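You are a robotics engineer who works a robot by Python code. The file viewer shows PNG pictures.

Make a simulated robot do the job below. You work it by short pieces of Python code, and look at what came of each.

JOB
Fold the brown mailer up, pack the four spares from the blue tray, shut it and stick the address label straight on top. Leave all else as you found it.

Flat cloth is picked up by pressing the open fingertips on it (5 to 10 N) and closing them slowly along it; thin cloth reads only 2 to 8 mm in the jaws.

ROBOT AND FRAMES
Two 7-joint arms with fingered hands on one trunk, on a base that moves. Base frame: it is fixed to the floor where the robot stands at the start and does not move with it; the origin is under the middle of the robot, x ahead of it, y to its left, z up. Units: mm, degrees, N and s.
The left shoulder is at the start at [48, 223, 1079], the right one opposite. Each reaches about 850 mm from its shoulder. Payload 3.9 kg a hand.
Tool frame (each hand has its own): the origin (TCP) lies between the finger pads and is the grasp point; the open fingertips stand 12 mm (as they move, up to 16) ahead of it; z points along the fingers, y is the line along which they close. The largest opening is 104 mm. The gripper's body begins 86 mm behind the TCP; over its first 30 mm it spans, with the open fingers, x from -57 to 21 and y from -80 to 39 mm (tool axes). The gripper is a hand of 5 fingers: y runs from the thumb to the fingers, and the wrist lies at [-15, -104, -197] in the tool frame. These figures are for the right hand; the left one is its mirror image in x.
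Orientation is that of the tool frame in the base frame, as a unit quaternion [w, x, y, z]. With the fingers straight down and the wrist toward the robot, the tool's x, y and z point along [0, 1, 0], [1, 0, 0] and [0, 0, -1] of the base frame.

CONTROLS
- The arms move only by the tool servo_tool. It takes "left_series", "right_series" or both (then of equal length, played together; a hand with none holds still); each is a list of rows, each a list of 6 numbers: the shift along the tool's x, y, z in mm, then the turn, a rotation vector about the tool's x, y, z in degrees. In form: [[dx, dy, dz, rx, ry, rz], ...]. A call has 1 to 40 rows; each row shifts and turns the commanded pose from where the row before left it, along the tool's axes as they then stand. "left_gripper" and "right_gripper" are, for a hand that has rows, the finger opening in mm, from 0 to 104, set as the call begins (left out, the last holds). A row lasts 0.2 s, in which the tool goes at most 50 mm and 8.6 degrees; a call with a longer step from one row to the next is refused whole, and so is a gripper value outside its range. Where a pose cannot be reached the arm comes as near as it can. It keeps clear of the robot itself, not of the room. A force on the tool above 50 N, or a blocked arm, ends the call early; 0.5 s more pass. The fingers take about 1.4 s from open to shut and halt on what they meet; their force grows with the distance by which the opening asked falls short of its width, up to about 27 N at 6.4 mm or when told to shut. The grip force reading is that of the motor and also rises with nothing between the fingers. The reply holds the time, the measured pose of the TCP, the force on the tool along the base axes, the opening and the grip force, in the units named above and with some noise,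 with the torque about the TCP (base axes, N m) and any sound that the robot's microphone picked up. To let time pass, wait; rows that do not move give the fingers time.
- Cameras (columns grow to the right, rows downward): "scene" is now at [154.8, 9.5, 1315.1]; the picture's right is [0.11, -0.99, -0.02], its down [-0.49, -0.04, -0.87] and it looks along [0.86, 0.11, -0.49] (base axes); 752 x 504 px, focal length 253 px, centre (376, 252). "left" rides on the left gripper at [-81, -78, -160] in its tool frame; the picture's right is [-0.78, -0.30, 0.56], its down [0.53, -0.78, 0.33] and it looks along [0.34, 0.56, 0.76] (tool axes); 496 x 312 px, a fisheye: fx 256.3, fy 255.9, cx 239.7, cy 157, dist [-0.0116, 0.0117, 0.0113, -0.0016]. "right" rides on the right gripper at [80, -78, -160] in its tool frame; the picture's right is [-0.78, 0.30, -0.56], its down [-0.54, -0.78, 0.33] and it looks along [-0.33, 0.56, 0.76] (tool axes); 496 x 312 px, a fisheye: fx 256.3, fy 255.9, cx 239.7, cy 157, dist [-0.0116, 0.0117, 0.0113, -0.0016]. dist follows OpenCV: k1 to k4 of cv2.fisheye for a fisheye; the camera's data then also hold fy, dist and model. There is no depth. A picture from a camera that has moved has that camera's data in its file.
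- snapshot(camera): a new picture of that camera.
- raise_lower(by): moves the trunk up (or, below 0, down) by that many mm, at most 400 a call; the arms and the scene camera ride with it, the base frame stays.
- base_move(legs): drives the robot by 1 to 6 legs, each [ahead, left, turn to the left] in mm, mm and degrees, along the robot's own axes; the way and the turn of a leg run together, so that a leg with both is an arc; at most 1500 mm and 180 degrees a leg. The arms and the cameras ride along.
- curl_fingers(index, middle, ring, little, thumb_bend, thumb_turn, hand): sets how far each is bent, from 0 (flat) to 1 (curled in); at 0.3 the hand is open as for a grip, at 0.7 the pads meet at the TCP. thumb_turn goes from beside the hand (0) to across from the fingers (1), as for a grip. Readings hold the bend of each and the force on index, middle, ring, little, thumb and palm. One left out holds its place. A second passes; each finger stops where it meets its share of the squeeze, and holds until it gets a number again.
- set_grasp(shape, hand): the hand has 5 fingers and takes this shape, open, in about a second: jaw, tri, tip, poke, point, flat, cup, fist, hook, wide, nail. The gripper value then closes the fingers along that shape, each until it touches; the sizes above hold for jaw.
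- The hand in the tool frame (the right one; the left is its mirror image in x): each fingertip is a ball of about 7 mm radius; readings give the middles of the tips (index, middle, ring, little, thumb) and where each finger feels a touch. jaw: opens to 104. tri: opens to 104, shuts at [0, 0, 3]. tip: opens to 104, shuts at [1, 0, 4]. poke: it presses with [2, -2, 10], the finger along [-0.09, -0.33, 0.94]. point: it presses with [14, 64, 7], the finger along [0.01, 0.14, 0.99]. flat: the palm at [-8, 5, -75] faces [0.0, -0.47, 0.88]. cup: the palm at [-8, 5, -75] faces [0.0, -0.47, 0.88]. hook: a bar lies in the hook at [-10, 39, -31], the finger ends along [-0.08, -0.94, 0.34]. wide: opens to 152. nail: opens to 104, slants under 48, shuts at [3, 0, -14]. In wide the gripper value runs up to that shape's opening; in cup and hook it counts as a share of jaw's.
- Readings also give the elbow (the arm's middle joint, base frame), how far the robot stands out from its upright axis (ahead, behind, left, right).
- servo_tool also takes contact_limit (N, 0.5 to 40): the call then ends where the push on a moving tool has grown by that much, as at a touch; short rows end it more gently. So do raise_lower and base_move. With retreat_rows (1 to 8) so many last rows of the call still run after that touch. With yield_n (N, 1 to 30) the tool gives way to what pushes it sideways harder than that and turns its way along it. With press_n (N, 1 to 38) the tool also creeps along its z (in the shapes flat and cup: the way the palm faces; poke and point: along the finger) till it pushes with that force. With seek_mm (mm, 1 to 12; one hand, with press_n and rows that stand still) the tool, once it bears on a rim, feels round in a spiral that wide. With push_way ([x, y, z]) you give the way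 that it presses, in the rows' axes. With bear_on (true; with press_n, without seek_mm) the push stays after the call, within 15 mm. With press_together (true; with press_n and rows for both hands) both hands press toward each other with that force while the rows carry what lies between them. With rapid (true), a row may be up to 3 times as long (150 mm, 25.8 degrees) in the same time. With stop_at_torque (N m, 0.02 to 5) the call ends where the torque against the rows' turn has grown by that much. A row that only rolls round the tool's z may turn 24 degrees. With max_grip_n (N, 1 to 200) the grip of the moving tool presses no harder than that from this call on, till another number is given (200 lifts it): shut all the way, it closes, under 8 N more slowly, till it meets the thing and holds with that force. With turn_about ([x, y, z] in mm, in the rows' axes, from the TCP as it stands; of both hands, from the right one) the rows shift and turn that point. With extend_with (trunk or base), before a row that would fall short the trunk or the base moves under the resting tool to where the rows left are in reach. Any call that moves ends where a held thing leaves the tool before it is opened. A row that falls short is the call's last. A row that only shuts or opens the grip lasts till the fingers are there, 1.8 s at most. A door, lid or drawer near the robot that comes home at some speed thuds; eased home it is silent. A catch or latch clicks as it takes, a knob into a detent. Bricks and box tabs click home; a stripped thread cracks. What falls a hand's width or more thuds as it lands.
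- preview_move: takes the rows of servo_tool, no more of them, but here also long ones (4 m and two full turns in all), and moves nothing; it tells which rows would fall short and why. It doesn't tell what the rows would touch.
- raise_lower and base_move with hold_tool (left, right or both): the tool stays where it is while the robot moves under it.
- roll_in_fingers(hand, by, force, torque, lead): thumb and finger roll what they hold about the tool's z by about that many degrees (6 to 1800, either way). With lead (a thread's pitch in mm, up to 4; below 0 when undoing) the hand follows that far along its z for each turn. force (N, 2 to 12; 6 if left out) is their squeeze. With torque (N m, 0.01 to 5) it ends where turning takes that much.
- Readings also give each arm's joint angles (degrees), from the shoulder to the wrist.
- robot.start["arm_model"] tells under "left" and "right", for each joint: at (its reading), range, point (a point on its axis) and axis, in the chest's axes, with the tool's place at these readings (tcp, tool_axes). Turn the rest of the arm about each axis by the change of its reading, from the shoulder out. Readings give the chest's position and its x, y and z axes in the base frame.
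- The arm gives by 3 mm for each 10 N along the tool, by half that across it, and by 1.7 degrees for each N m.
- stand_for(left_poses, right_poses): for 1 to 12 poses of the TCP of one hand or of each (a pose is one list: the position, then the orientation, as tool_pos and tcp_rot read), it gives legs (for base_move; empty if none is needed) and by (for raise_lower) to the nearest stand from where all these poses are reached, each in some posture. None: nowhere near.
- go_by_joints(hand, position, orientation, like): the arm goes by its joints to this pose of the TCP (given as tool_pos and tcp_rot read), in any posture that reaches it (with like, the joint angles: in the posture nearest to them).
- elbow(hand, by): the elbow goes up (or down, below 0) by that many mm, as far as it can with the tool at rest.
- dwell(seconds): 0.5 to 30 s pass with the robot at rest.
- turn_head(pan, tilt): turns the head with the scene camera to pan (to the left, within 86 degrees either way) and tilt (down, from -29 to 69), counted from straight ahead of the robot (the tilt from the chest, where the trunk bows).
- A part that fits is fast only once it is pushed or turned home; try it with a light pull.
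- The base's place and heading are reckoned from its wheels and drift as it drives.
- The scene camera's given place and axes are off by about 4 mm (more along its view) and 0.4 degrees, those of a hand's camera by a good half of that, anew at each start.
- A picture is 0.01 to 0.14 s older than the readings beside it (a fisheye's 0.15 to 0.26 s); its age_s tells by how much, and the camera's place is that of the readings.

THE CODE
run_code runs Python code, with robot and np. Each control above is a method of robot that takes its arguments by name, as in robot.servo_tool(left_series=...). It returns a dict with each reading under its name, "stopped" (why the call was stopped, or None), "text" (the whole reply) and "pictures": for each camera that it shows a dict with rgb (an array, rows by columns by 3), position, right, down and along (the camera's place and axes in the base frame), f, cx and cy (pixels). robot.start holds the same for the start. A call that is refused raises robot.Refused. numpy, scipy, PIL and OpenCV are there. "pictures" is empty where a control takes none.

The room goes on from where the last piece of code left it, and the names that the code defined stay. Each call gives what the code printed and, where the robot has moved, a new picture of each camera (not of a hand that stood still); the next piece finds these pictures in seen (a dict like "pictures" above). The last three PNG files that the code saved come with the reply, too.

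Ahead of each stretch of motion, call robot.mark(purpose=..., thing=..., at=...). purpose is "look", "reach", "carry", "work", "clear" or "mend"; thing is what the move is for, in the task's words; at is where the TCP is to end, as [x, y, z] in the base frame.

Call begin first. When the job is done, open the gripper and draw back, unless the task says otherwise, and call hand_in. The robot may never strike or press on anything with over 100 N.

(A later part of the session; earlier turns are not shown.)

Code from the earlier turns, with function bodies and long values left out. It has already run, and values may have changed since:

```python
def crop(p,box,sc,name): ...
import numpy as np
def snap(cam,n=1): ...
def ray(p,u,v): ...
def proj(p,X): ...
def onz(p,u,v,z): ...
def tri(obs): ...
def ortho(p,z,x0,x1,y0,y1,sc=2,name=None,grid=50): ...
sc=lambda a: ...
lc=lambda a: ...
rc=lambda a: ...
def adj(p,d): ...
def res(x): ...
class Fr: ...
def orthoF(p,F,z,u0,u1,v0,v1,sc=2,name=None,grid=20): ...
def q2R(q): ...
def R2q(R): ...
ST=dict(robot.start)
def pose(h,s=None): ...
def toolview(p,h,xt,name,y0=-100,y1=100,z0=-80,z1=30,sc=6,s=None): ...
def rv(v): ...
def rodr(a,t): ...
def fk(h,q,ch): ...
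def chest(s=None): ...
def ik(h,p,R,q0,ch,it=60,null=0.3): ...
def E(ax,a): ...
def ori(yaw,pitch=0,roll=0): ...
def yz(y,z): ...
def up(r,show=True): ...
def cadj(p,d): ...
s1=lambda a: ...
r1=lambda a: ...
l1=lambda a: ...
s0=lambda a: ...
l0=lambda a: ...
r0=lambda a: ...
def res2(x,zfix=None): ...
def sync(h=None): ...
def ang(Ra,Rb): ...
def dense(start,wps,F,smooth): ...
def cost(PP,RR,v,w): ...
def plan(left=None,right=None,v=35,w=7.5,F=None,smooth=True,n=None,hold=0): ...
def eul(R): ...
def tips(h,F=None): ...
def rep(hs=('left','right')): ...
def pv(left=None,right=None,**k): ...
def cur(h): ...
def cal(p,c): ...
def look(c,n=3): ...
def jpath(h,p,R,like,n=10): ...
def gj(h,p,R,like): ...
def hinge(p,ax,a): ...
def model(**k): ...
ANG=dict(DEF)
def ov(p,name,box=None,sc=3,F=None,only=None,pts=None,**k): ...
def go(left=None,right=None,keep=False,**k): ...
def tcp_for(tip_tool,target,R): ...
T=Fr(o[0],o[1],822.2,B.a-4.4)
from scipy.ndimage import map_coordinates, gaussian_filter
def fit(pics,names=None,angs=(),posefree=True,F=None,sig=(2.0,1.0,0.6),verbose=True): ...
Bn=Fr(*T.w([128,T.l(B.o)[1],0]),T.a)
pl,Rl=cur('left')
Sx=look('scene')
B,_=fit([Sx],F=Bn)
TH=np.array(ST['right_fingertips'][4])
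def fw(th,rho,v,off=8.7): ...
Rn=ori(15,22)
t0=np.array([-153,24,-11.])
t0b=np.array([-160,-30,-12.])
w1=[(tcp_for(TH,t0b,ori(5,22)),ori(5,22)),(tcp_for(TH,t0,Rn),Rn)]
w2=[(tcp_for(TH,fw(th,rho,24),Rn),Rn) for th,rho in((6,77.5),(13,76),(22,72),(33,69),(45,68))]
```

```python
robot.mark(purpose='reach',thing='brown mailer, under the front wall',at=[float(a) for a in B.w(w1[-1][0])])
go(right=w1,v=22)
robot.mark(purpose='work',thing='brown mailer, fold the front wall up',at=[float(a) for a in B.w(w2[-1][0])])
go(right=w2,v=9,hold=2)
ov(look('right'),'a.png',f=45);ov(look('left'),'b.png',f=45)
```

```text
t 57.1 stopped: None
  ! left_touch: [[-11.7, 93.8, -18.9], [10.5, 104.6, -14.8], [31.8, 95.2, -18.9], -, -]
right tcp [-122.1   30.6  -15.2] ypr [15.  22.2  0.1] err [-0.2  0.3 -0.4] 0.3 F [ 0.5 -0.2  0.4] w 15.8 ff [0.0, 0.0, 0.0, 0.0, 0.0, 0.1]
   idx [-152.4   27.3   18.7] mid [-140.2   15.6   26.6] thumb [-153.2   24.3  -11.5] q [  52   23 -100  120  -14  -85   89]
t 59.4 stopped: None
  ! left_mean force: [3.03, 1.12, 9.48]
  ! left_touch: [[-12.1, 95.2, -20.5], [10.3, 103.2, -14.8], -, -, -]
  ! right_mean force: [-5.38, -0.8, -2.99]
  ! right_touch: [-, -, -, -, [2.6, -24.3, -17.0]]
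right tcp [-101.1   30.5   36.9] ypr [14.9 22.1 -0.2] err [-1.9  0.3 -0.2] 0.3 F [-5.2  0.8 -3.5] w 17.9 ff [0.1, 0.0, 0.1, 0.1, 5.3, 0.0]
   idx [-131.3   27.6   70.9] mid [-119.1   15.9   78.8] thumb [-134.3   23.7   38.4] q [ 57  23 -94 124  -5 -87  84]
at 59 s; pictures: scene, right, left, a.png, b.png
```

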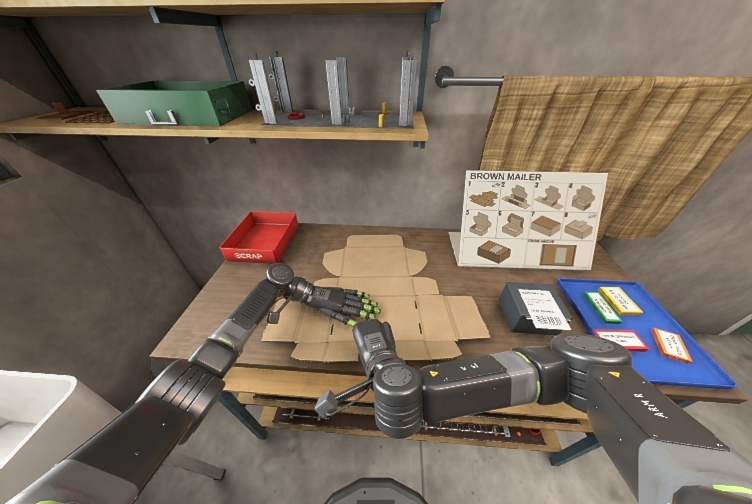

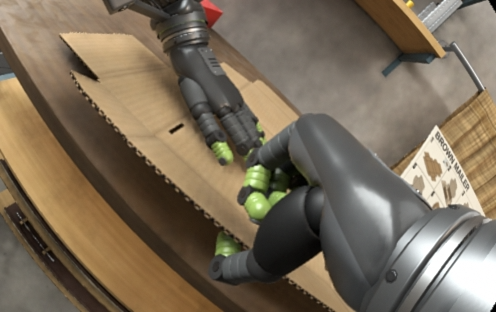

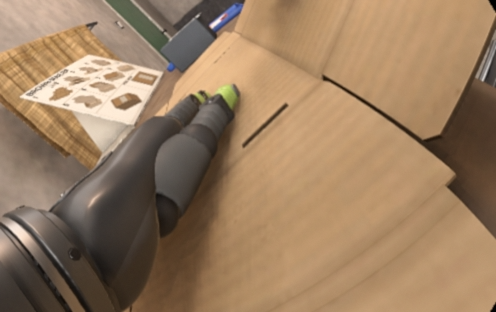

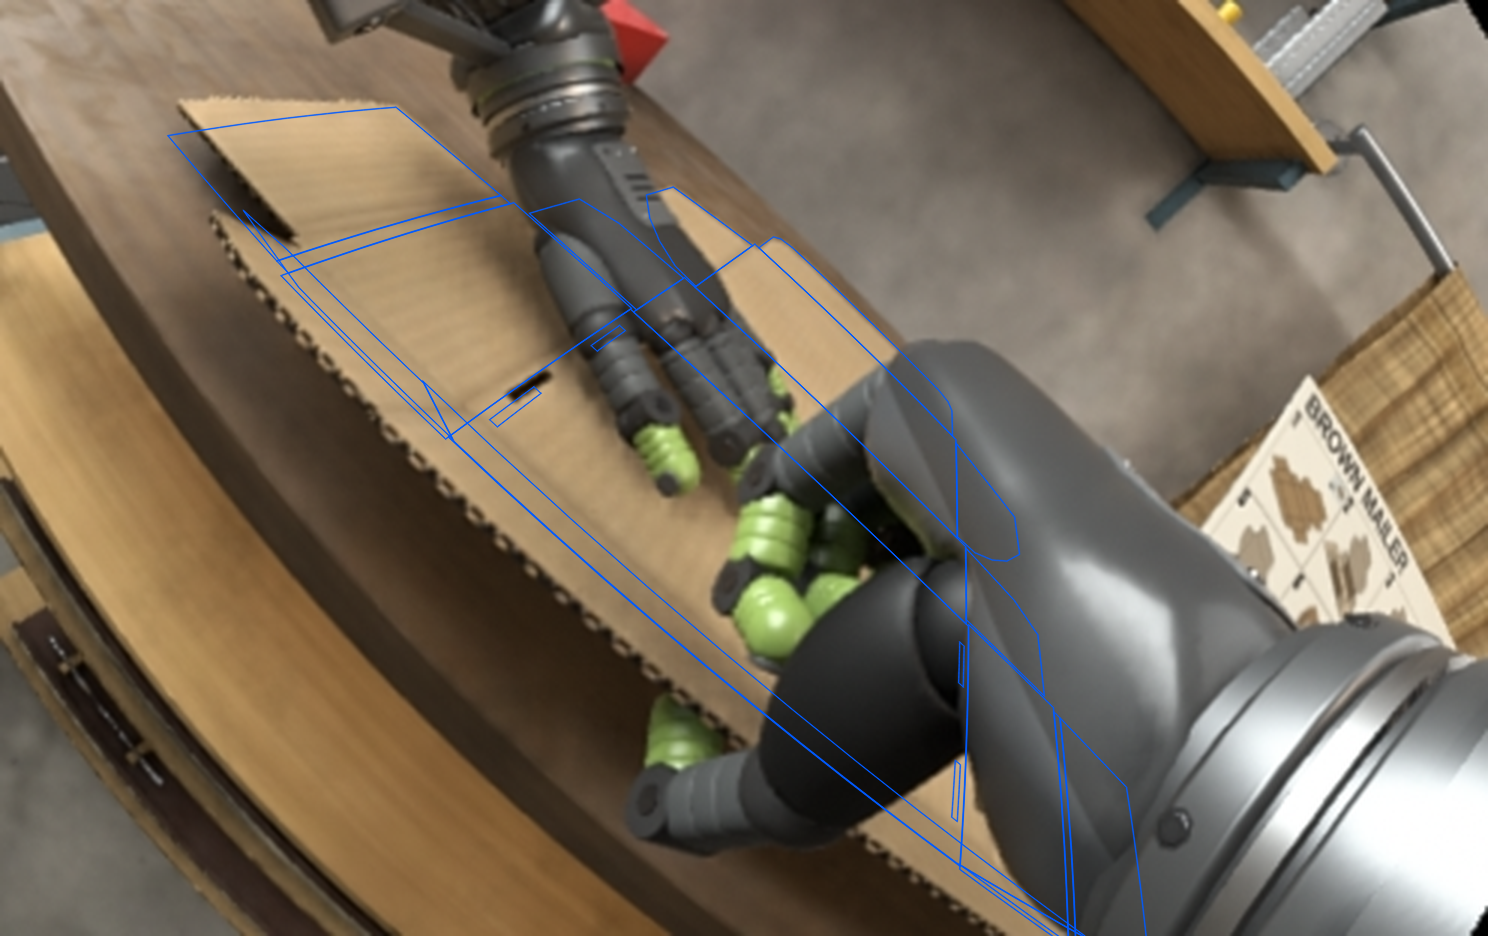

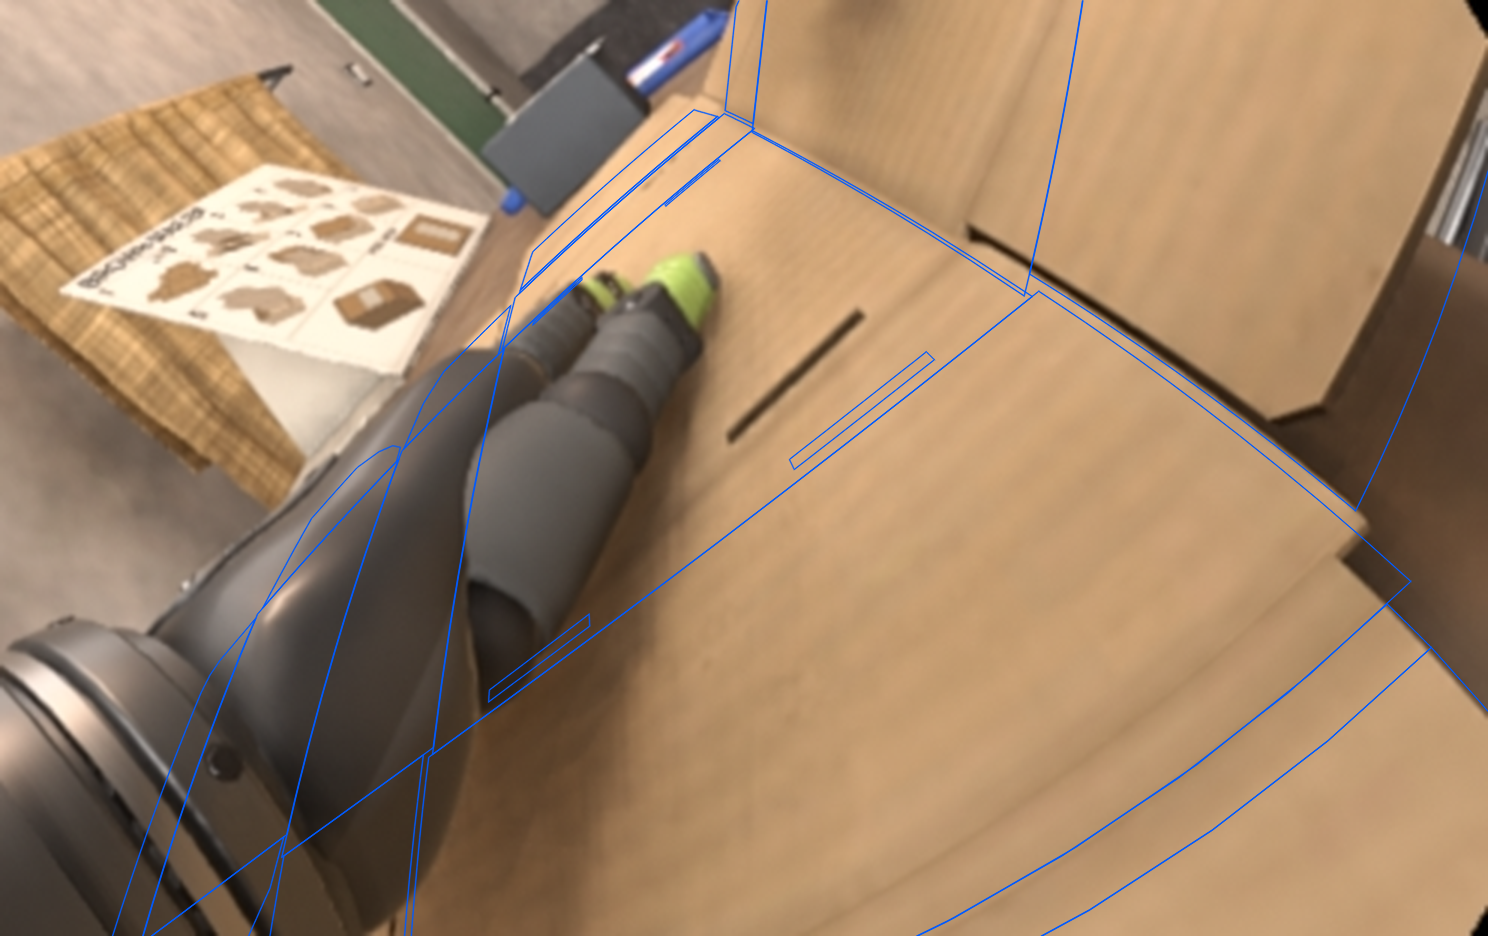

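```python
sync('left');pl,Rl=cur('left')
go(left=[(pl,None)],hold=3,press_n=15,push_way=[0,-0.36,0.93],bear_on=True)
w3=[(tcp_for(TH,fw(th,67,24),ori(15,pt)),ori(15,pt)) for th,pt in((55,21),(68,20),(80,19),(92,18))]
go(right=w3,v=10,hold=2)
Rx=look('right');Sx=look('scene');ANG['f']=88
B,a=fit([Sx],names=['lid','tuck','dL','dR','sR','s2R','s2L','ebR','slot'])
ov(Rx,'a.png');ov(Sx,'b.png',(240,210,510,410),5)
```

```text
t 60.8 stopped: None
  ! left_mean force: [3.36, -0.53, 10.84]
  ! left_touch: [[-11.8, 94.3, -21.2], [10.0, 105.2, -16.6], [32.3, 95.0, -17.3], -, [-40.9, 53.6, -40.2]]
  ! right_mean force: [-4.5, -0.17, -3.73]
  ! right_touch: [-, -, -, -, [1.9, -25.0, -17.1]]
left tcp [ 14.6  82.6 -50. ] ypr [-97.4  22.4   0.1] err [-1.1 -1.8 -4.2] 0.3 F [ 2.1 -1.2 11.5] w 95.8 ff [4.4, 7.1, 0.4, 0.0, 0.4, 0.0]
   idx [-7.4  6.5 10.5] mid [14.  -8.1  9.1] thumb [-30.6  54.2  15. ] q [ 45  17 -32  51  93 -82 -90]
t 63.0 stopped: None
  ! left_mean force: [2.19, 0.49, 11.8]
  ! left_touch: [[-12.0, 95.6, -20.8], [10.1, 105.4, -16.6], [32.8, 95.1, -20.0], -, -]
  ! right_mean force: [-4.06, -0.6, -1.77]
  ! right_touch: [-, -, -, -, [-0.8, -23.9, -6.5]]
right tcp [-50.5  27.5  60.9] ypr [15.  18.2  0.3] err [ 1.1 -2.7  0.7] 0.4 F [-4.  -0.2 -1.4] w 18.1 ff [0.1, 0.0, 0.1, 0.0, 3.5, 0.0]
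   idx [-78.4  24.7  96.9] mid [-65.6  13.1 104.1] thumb [-83.   21.5  65.2] q [ 64  24 -88 118   9 -81  80]
fit: T [144.5   7.9   0. ] angle 4.80 {}
at 63 s; pictures: scene, right, left, a.png, b.png
```

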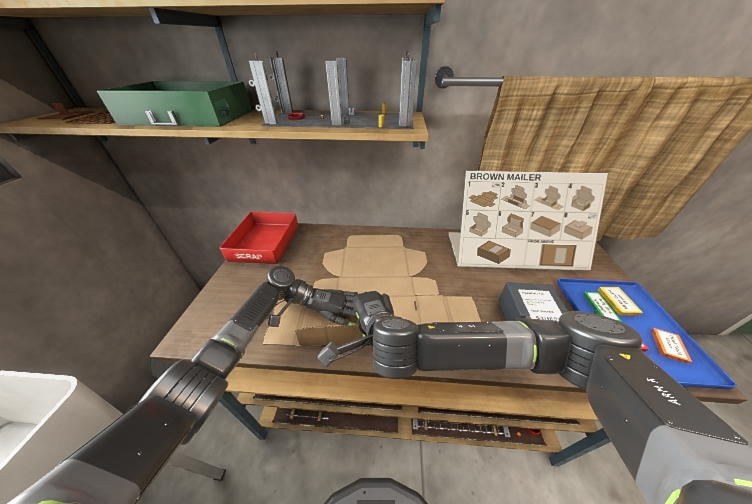

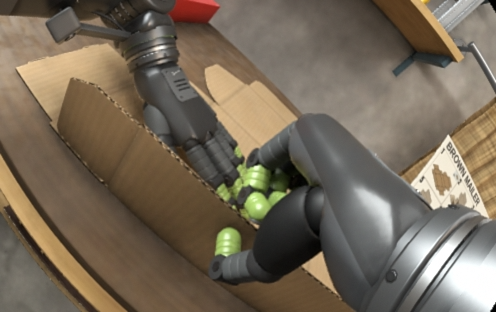

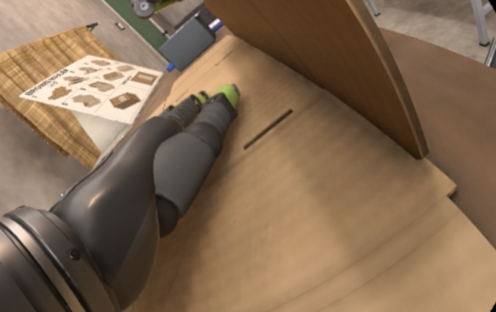

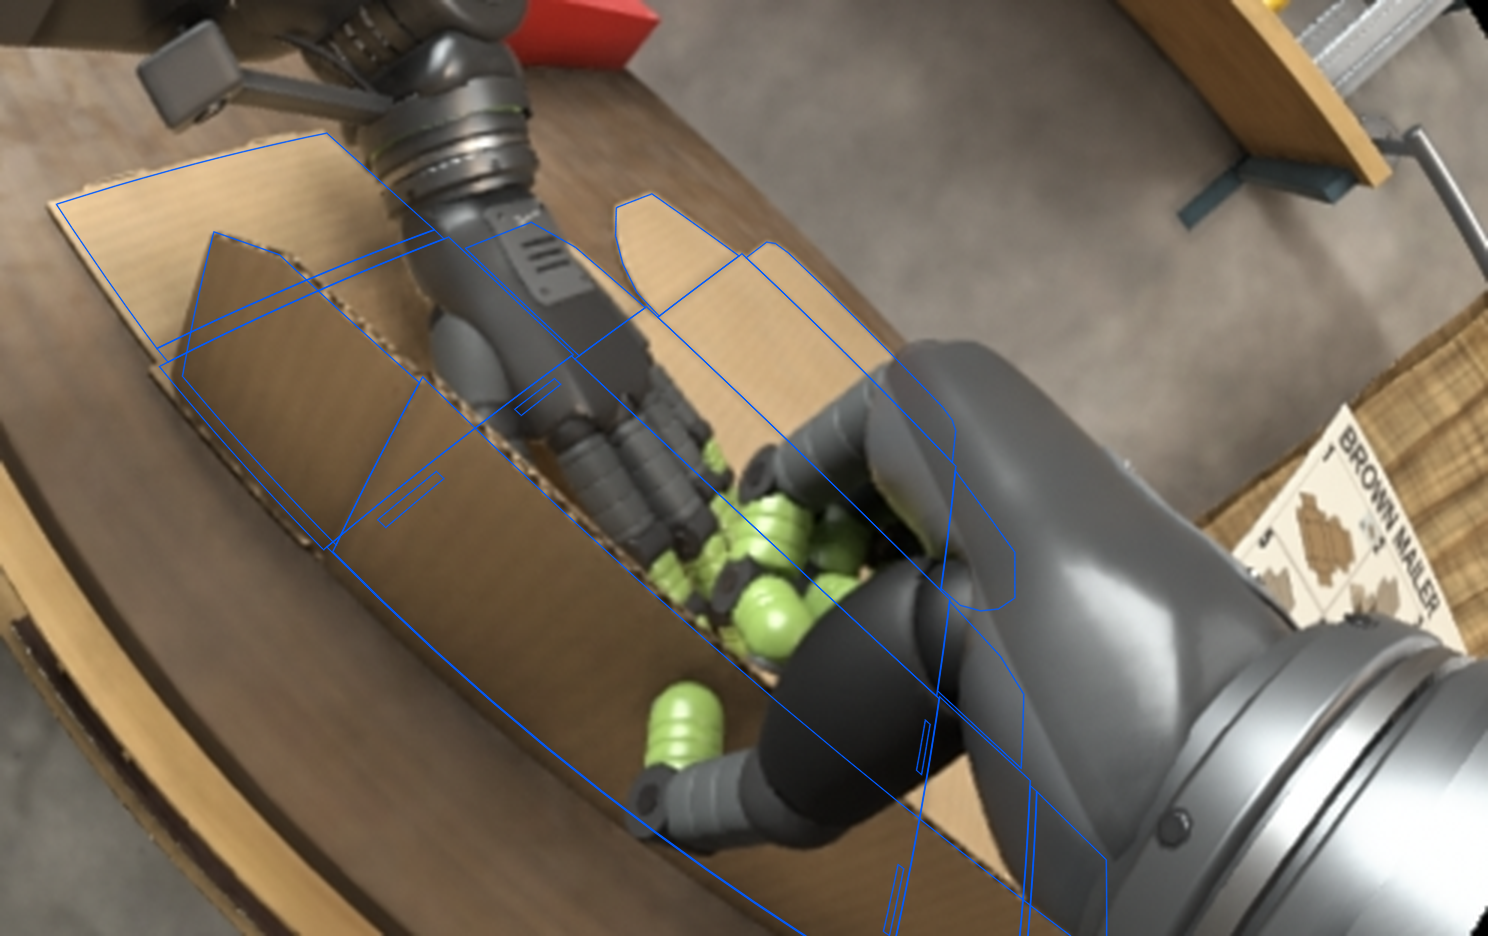

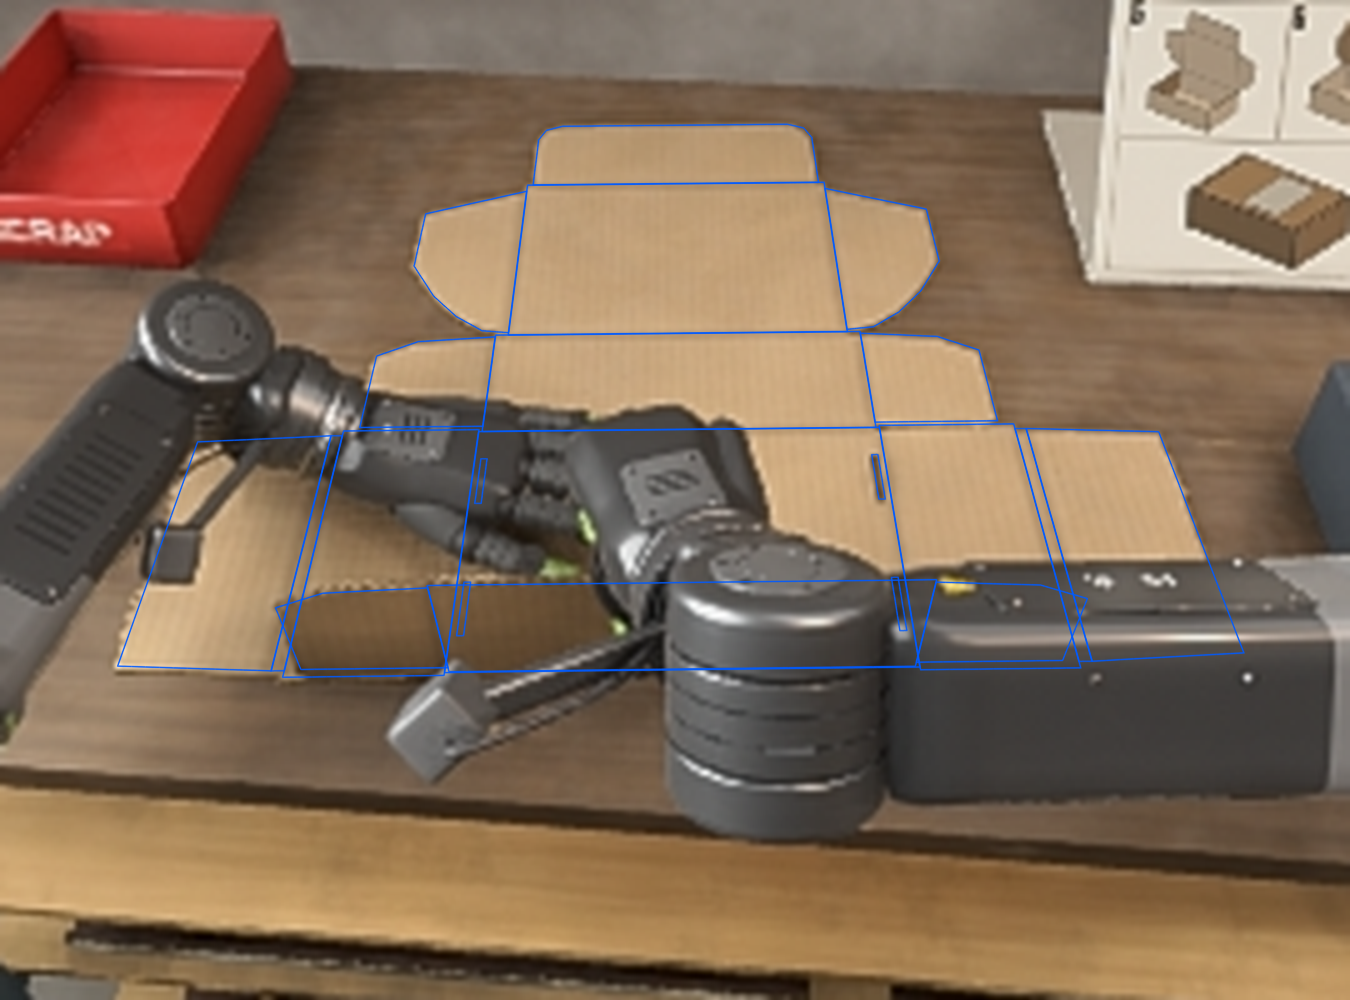

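```python
TH=np.array(ST['right_fingertips'][4])
w3=[(tcp_for(TH,fw(th,67,24),ori(15,18)),ori(15,18)) for th in(100,112,124)]
go(right=w3,v=10,hold=2)
Rx=look('right');ov(Rx,'a.png',f=122,only=['f','efL','efR'])
print(ST['right_fingertips'][4])
```

```text
t 65.0 stopped: None
  ! left_mean force: [1.66, -0.72, 15.59]
  ! left_touch: [[-12.1, 94.1, -20.0], [11.7, 104.5, -16.3], [33.3, 96.4, -19.2], -, -]
  ! right_mean force: [-2.94, -0.6, 0.69]
  ! right_touch: [-, -, -, -, [-2.5, -22.6, -6.8]]
right tcp [-13.3  31.9  57. ] ypr [14.9 18.  -0.2] err [-0.  2.  2.] 0.2 F [-3.   0.4  0.5] w 17.0 ff [0.0, 0.0, 0.0, 0.0, 2.8, 0.1]
   idx [-41.2  29.6  93.1] mid [-28.4  18.  100.3] thumb [-44.8  25.3  61.2] q [ 65  22 -86 110  11 -76  77]
[1.7, -29.3, -13.9]
at 65 s; pictures: scene, right, left, a.png
```

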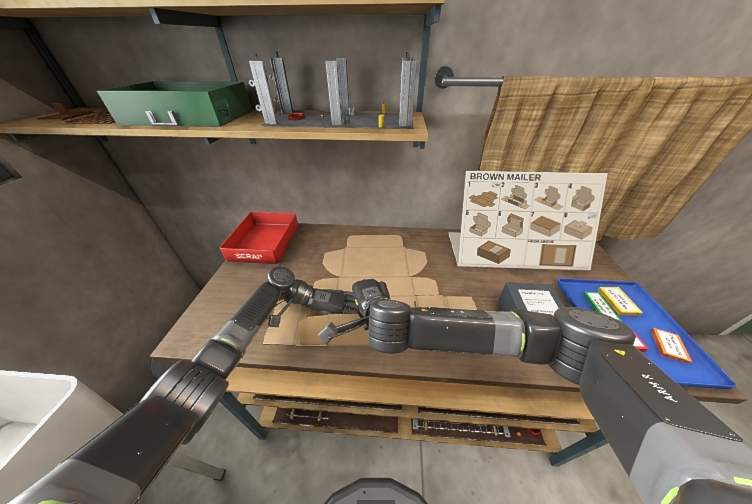

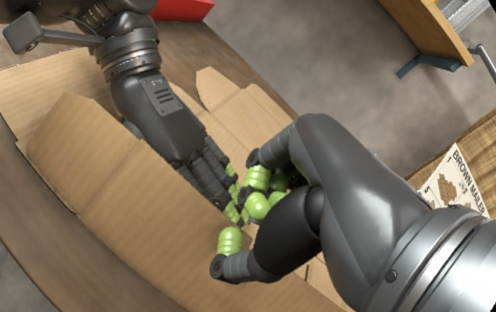

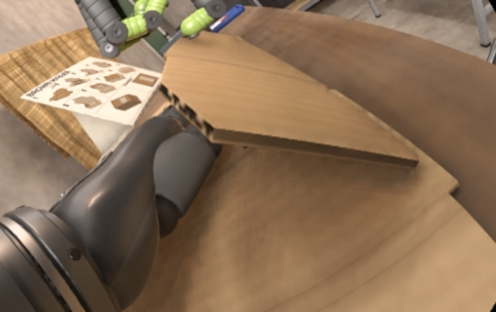

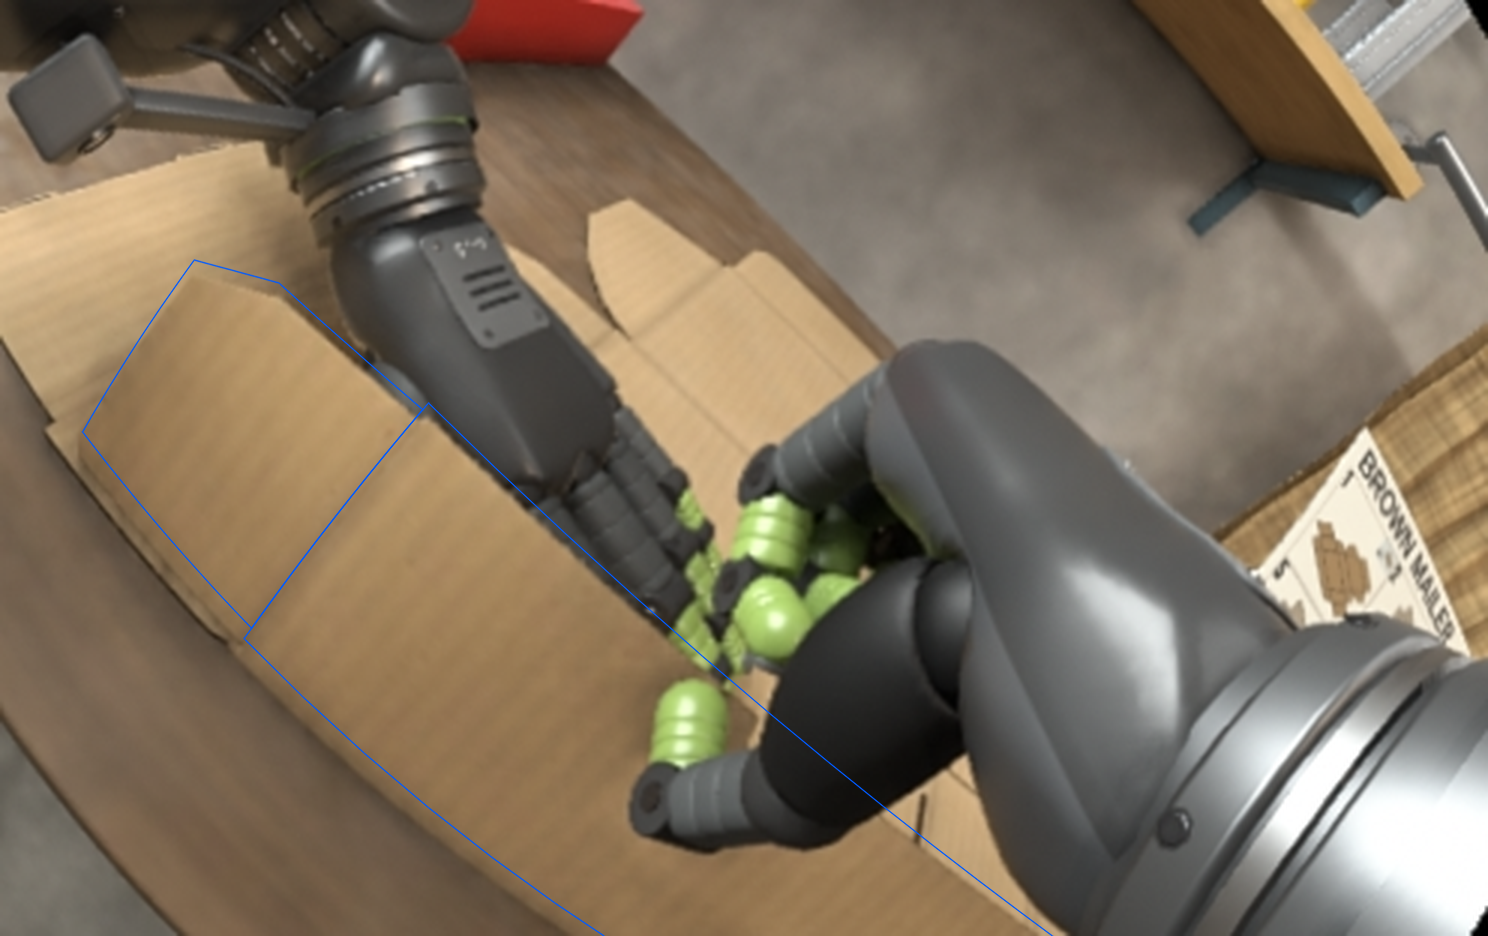

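```python
w3=[(tcp_for(TH,fw(th,66,v),ori(15,18)),ori(15,18)) for th,v in((108,24),(92,15),(80,-10),(74,-40))]
go(right=w3,v=16,hold=2)
Rx=look('right');Sx=look('scene');Lx=look('left')
best=None
for f0 in(75,90,105):
    ANG['f']=f0;_,a=fit([Rx,Sx],names=['f','efL'],angs=['f'],posefree=False)
ANG['f']=90
ov(Rx,'a.png',only=['f','efL','efR']);ov(Sx,'b.png',(240,210,510,410),5)
```

```text
t 68.1 stopped: None
  ! left_mean force: [1.62, -0.23, 15.22]
  ! left_touch: [[-12.5, 93.7, -20.0], [10.2, 104.5, -15.5], [33.5, 96.1, -19.3], -, -]
  ! right_mean force: [-0.83, -0.27, 0.14]
  ! right_touch: [-, -, -, -, [-1.8, -22.1, -7.2]]
right tcp [-67.8 -32.6  52.7] ypr [14.9 17.5  0. ] err [ 2.4  1.5 -3. ] 0.6 F [-1.1  0.3  0.4] w 16.7 ff [0.0, 0.0, 0.1, 0.0, 1.3, 0.0]
   idx [-95.2 -35.   89. ] mid [-82.4 -46.6  96.2] thumb [-98.1 -38.   58.3] q [ 62  35 -88 126   7 -78  80]
fit: T [144.5   7.9   0. ] angle 4.80 {'f': np.float64(75.0)}
fit: T [144.5   7.9   0. ] angle 4.80 {'f': np.float64(105.0)}
fit: T [144.5   7.9   0. ] angle 4.80 {'f': np.float64(105.0)}
at 68 s; pictures: scene, right, a.png, b.png
```

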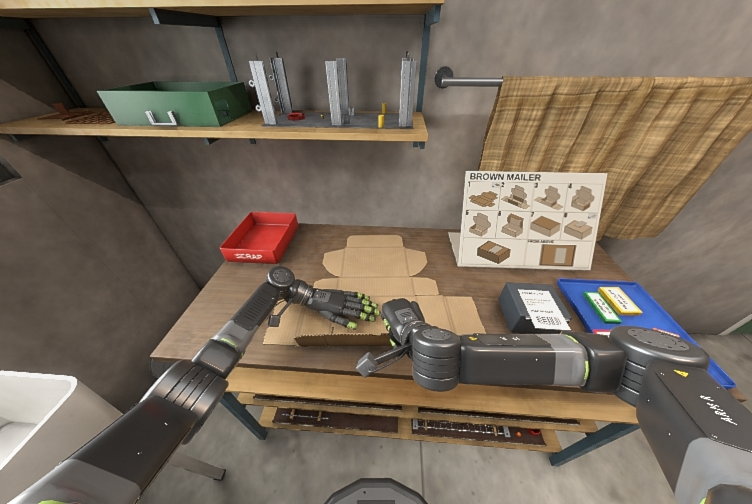

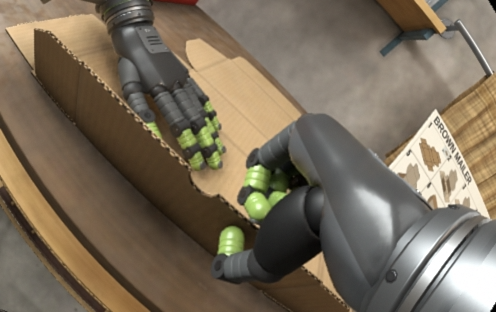

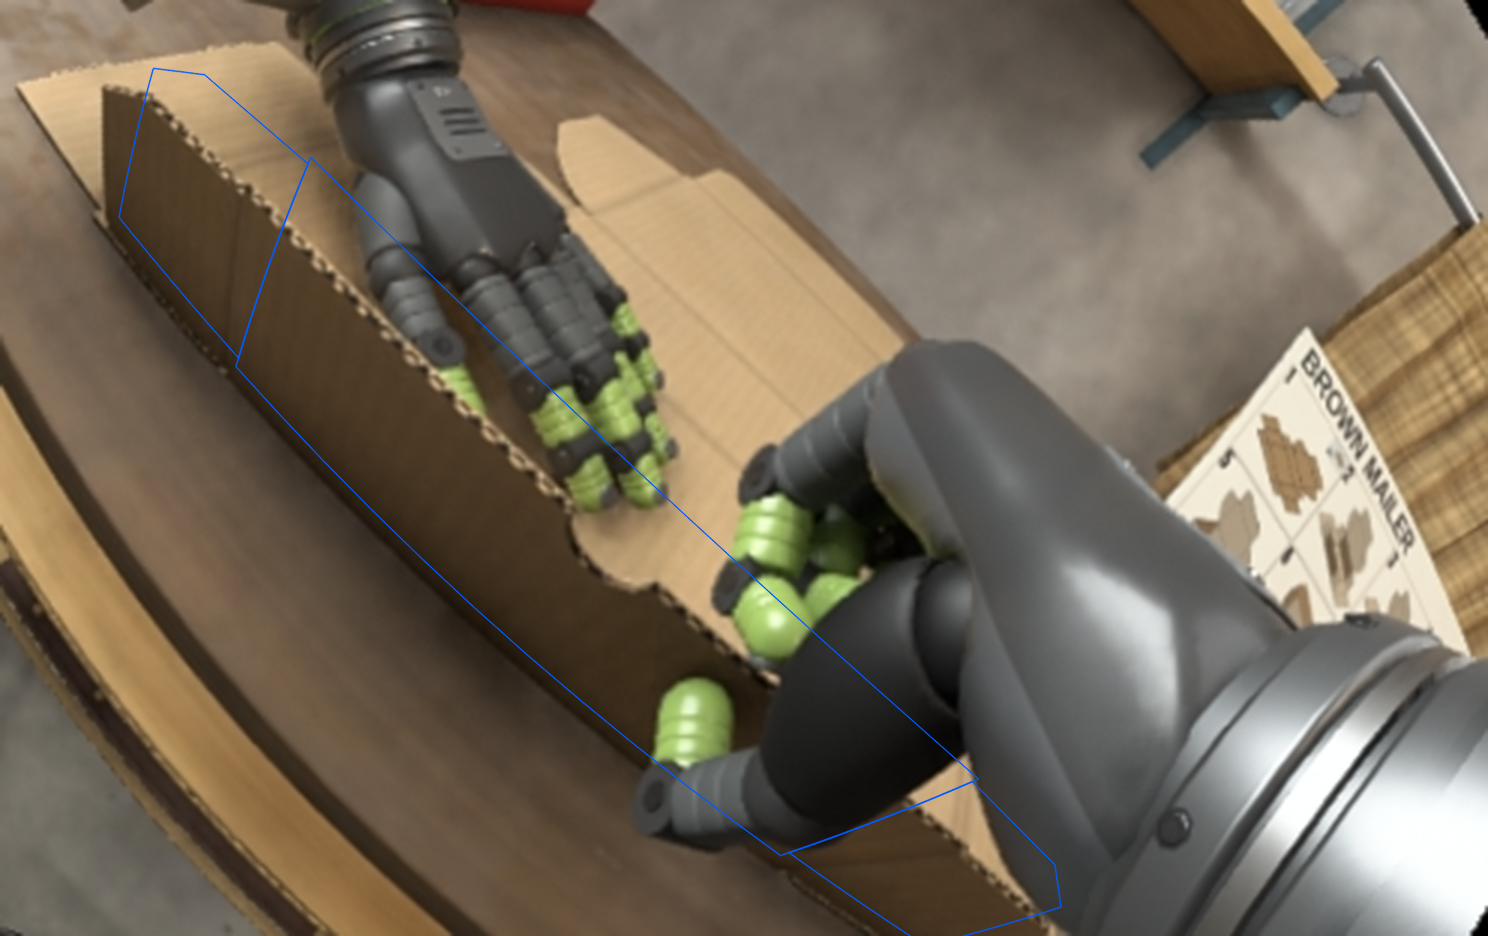

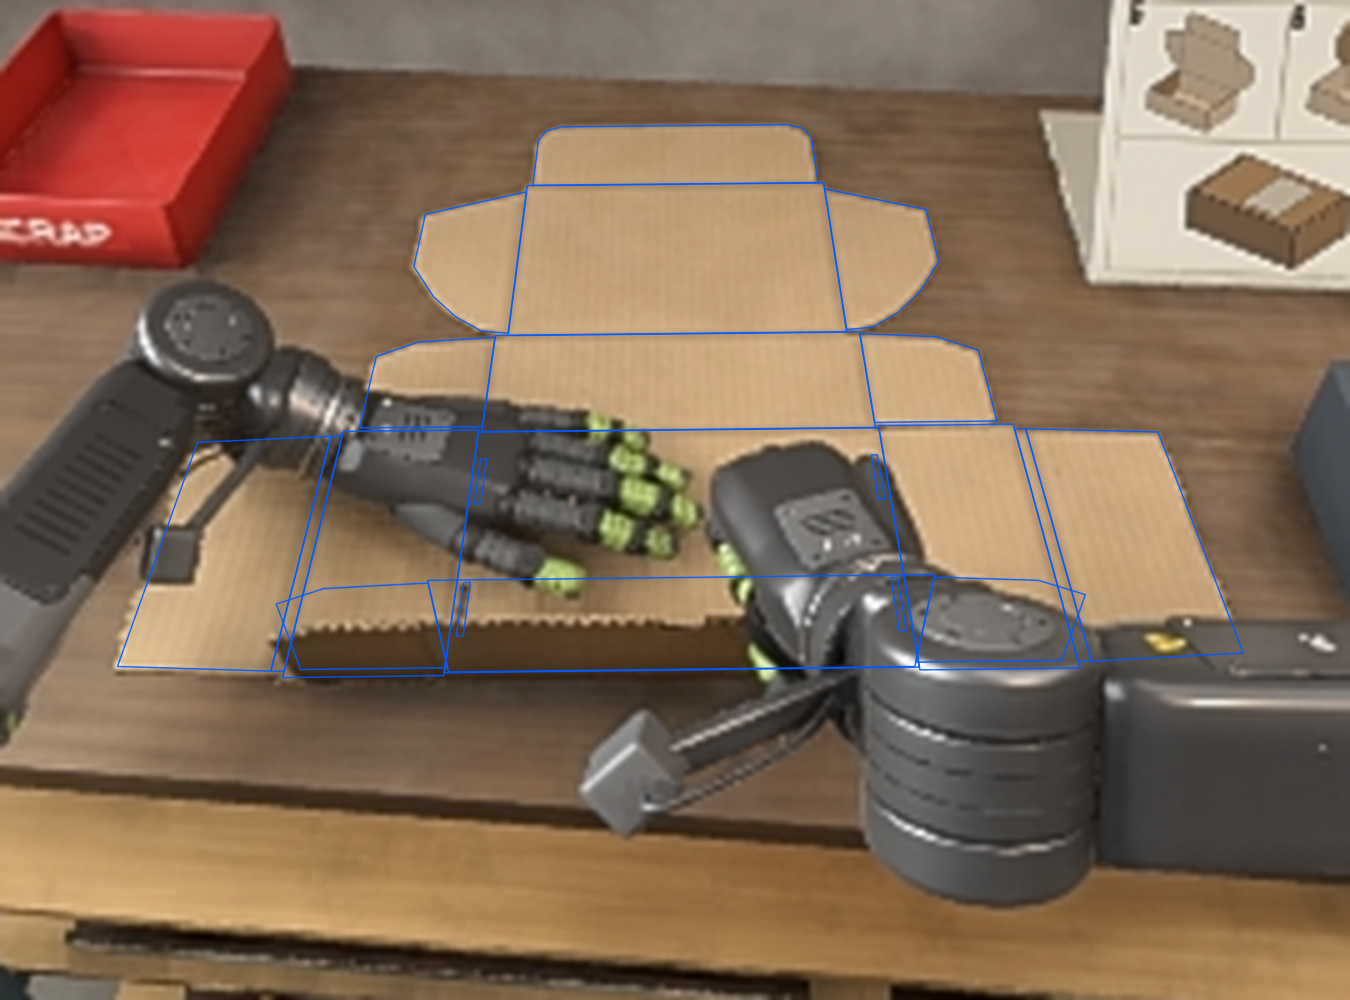

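```python
w3=[(tcp_for(TH,fw(th,68,v),ori(15,18)),ori(15,18)) for th,v in((62,-50),(48,-62),(38,-70))]
go(right=w3,v=12,hold=2)
Rx=look('right');Sx=look('scene')
def scan(pics,key,names,rng,sig=0.8):
    out=[]
    G=[]
    for p in pics:
        g=np.log(p['rgb'].astype(float)[...,:2].sum(2)+30);G.append((gaussian_filter(g,sig,order=(0,1))*sig,gaussian_filter(g,sig,order=(1,0))*sig))
    for v in rng:
        a=dict(ANG)
        for k in(key if isinstance(key,tuple) else(key,)):a[k]=v
        M=model(**a);Q=[];Dq=[]
        for n in names:
            P=M[n]
            for i in range(len(P)):
                A_,B_=P[i],P[(i+1)%len(P)];k=max(1,int(np.linalg.norm(B_-A_)/4));t=((np.arange(k)+.5)/k)[:,None];Q.append(A_+t*(B_-A_));Dq.append(np.repeat([(B_-A_)/np.linalg.norm(B_-A_)],k,0))
        Q=np.vstack(Q);Dq=np.vstack(Dq);s_=0
        for p,(gx,gy) in zip(pics,G):
            uv=proj(p,B.w(Q));d=proj(p,B.w(Q+Dq))-uv;d/=np.linalg.norm(d,axis=1)[:,None]+1e-9
            c=[uv[:,1]-.5,uv[:,0]-.5];a_=map_coordinates(gx,c,order=1);b_=map_coordinates(gy,c,order=1)
            s_+=np.tanh(np.maximum(np.abs(-a_*d[:,1]+b_*d[:,0])-np.abs(a_*d[:,0]+b_*d[:,1]),0)/0.15).sum()
        out.append(s_)
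    out=np.array(out);i=np.argsort(-out)[:4];print(key,[(float(rng[k]),round(out[k])) for k in i],'median',round(np.median(out)));return float(rng[i[0]])
ANG['f']=scan([Rx,Sx],'f',['f','efL'],np.arange(20,100,1.))
ov(Rx,'a.png',only=['f','efL','efR']);ov(Sx,'b.png',(240,210,510,410),5)
```

```text
t 70.1 stopped: None
  ! left_mean force: [1.35, 0.19, 14.65]
  ! left_touch: [[-12.3, 94.9, -20.6], [10.5, 105.5, -15.7], [33.5, 96.0, -19.2], -, -]
  ! right_mean force: [0.19, 0.29, 0.48]
  ! right_touch: [[5.9, -15.5, -34.4], -, -, -, -]
right tcp [-101.7  -65.9   30.9] ypr [15.  18.  -0.1] err [ 0.8 -1.8  1.3] 0.1 F [-0.3  1.   1.1] w 16.1 ff [0.5, 0.1, 0.0, 0.1, 0.1, 0.0]
   idx [-129.   -69.4   67. ] mid [-116.8  -79.9   74.2] thumb [-132.3  -72.8   36.5] q [ 57  42 -92 132   0 -77  82]
f [(47.0, 143), (46.0, 139), (45.0, 135), (44.0, 112)] median 59
at 70 s; pictures: scene, right, left, a.png, b.png
```

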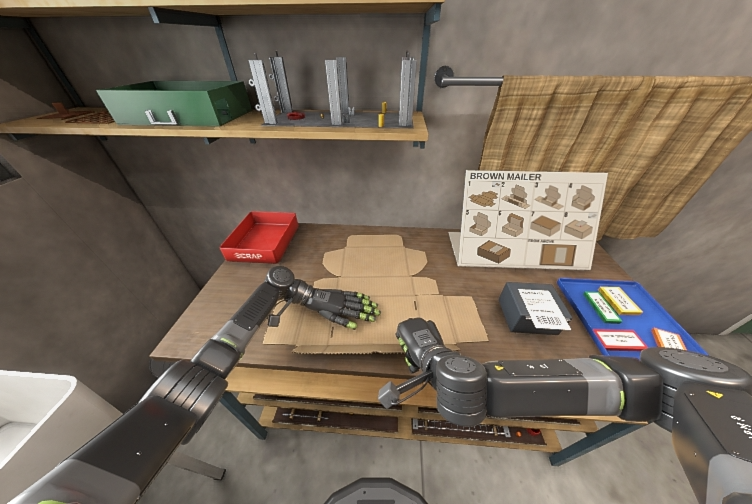

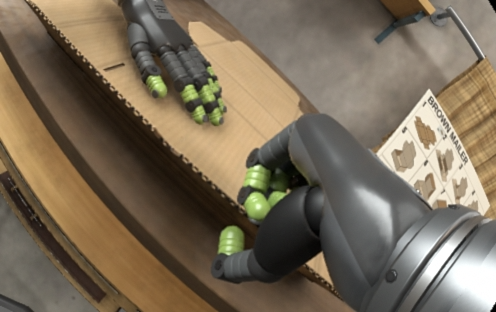

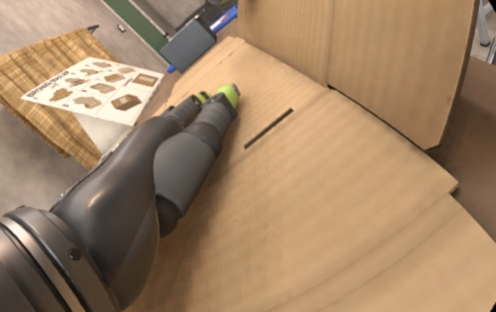

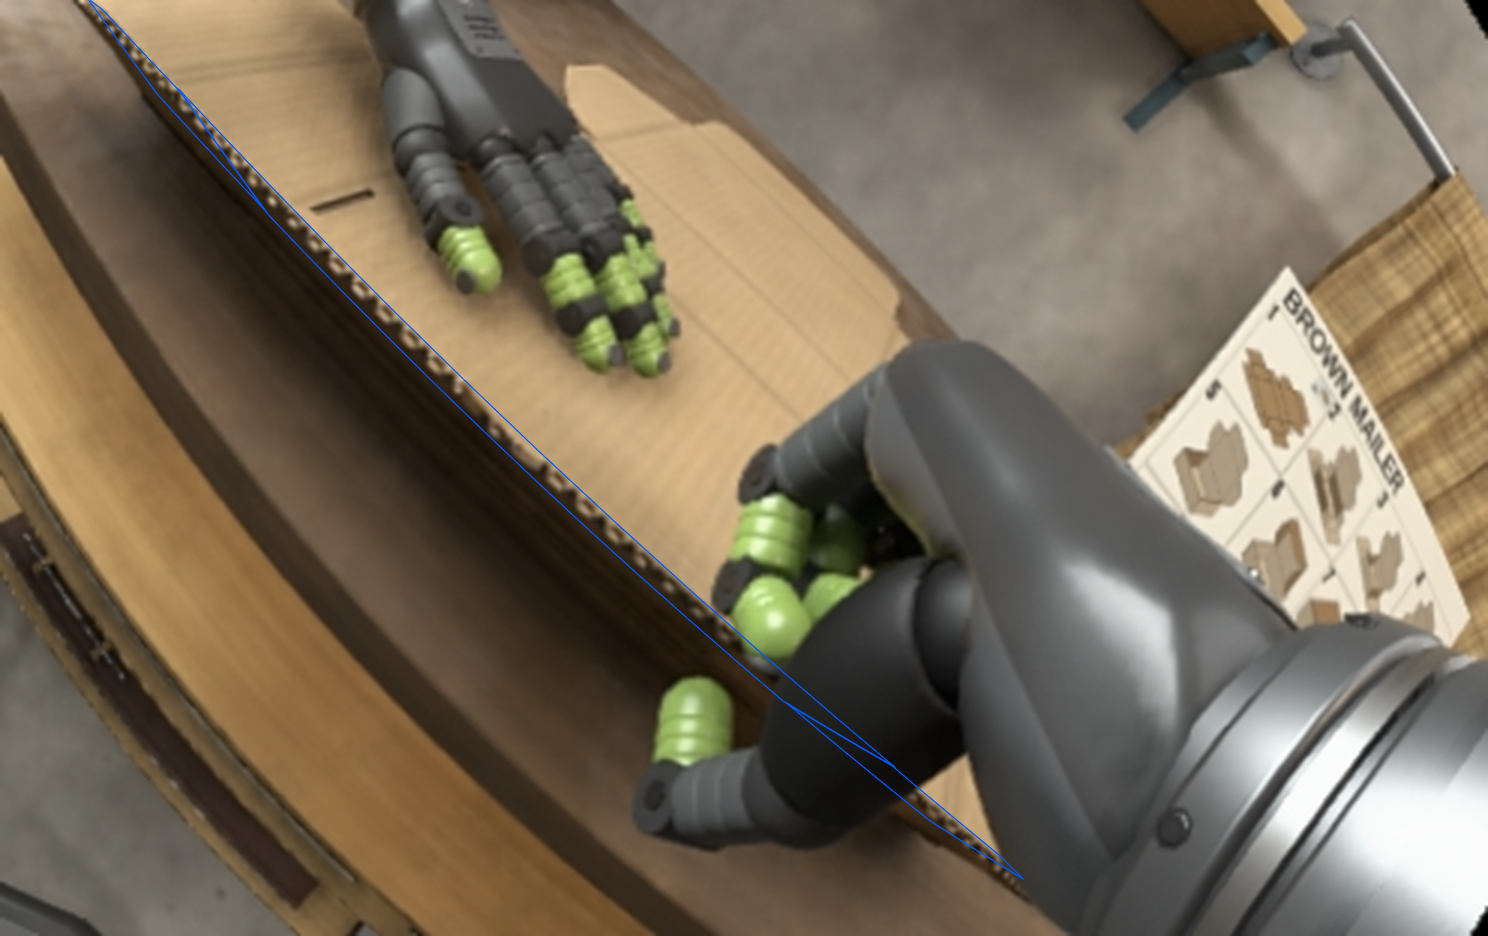

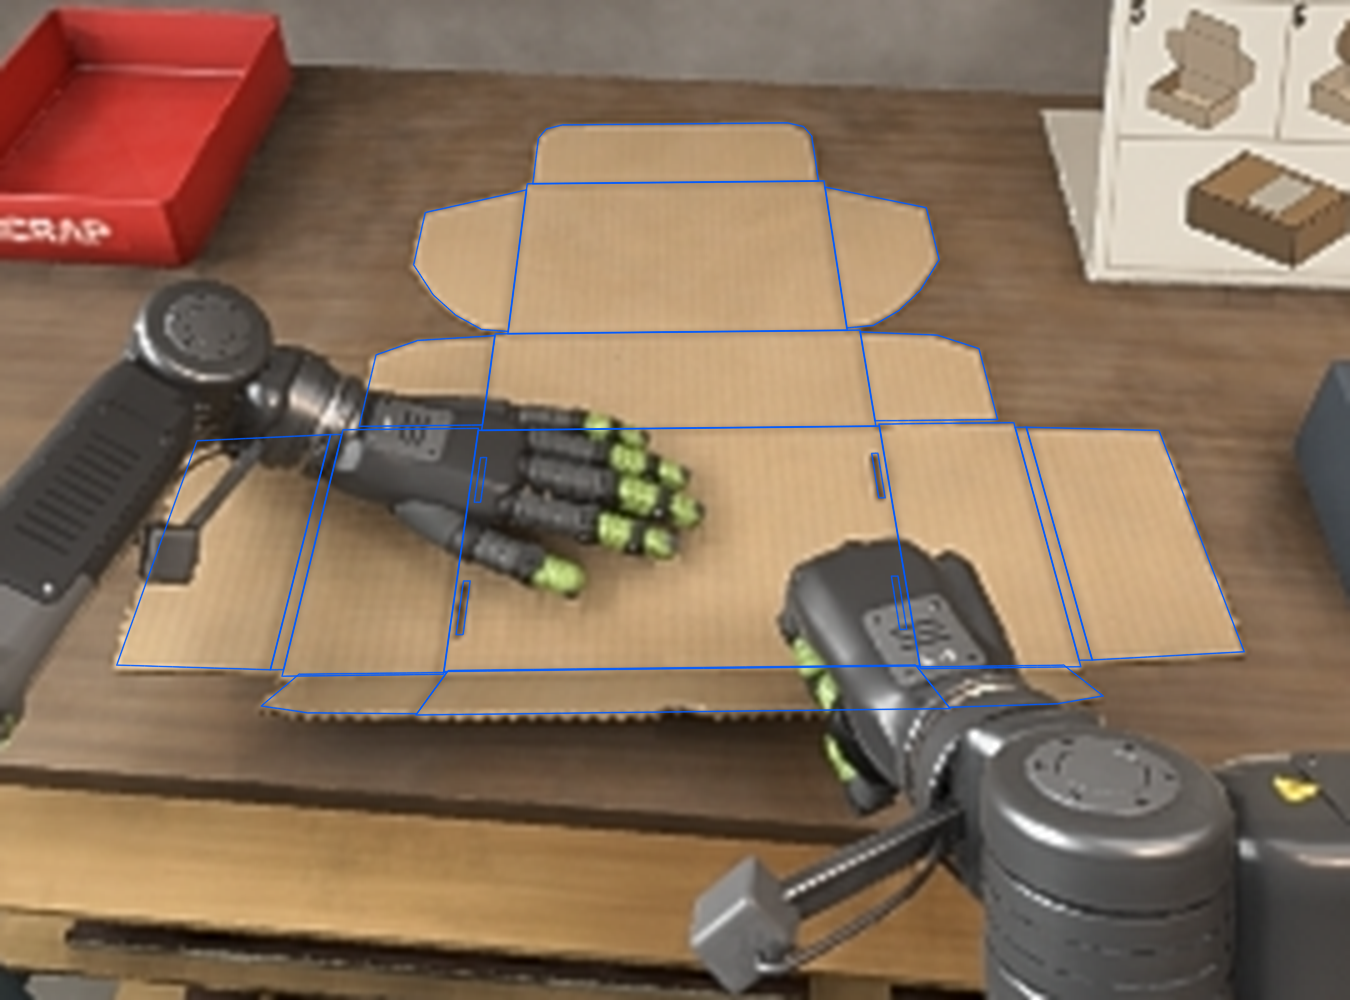

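```python
sync('left');pl,Rl=cur('left')
Rl2=ori(-92,21);p2=tcp_for(np.array([10.7,100.6,-14.5]),[62,5,12],Rl2);print(p2,pl)
robot.mark(purpose='work',thing='brown mailer, hold the floor panel down',at=[float(a) for a in B.w(p2)])
go(left=[(pl+[0,0,20],None),(p2+[0,0,12],Rl2),(p2,Rl2)],v=18)
go(left=[(p2,Rl2)],hold=5,press_n=12,push_way=[0,-0.36,0.93],bear_on=True)
print(tips('left'))
```

```text
[ 54.4  94.  -37.6] [ 14.4  82.7 -54.1]
t 71.6 stopped: None
  ! left_touch: [-, [9.6, 103.2, -13.1], -, -, -]
  ! right_touch: [[6.5, -15.5, -32.4], -, -, -, -]
left tcp [ 51.4  94.8 -46.1] ypr [-92.6  18.9   0. ] err [-3.   0.8 -8.5] 2.1 F [-1.5  0.6  3.2] w 96.1 ff [0.0, 2.9, 0.0, 0.1, 0.1, 0.0]
   idx [35.1 12.4  8. ] mid [56.6  0.4  5.7] thumb [10.4 59.2 16.5] q [ 51  15 -32  43  90 -81 -91]
t 73.4 stopped: None
  ! left_mean force: [-0.42, 1.41, 4.63]
  ! left_touch: [[-12.0, 94.9, -20.9], [11.1, 105.8, -15.5], [32.7, 96.4, -20.4], -, -]
  ! right_mean force: [0.38, -0.08, 0.3]
  ! right_touch: [[6.3, -13.4, -32.5], -, -, -, -]
left tcp [ 56.7  94.2 -53.9] ypr [-91.4  21.9   0. ] err [  2.3   0.2 -16.3] 1.1 F [0.2 1.7 7. ] w 0.1 ff [1.4, 3.8, 1.7, 0.0, 0.0, 0.0]
   idx [42.9 13.8  6.9] mid [65.2  1.3  6. ] thumb [16.5 61.1 10.5] q [ 51  14 -31  38  91 -80 -95]
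[[ 42.9  13.8   6.9]
 [ 65.2   1.3   6. ]
 [ 86.4  10.7   6.9]
 [110.4  36.7   9. ]
 [ 16.5  61.1  10.5]]
at 73 s; pictures: scene, left
```

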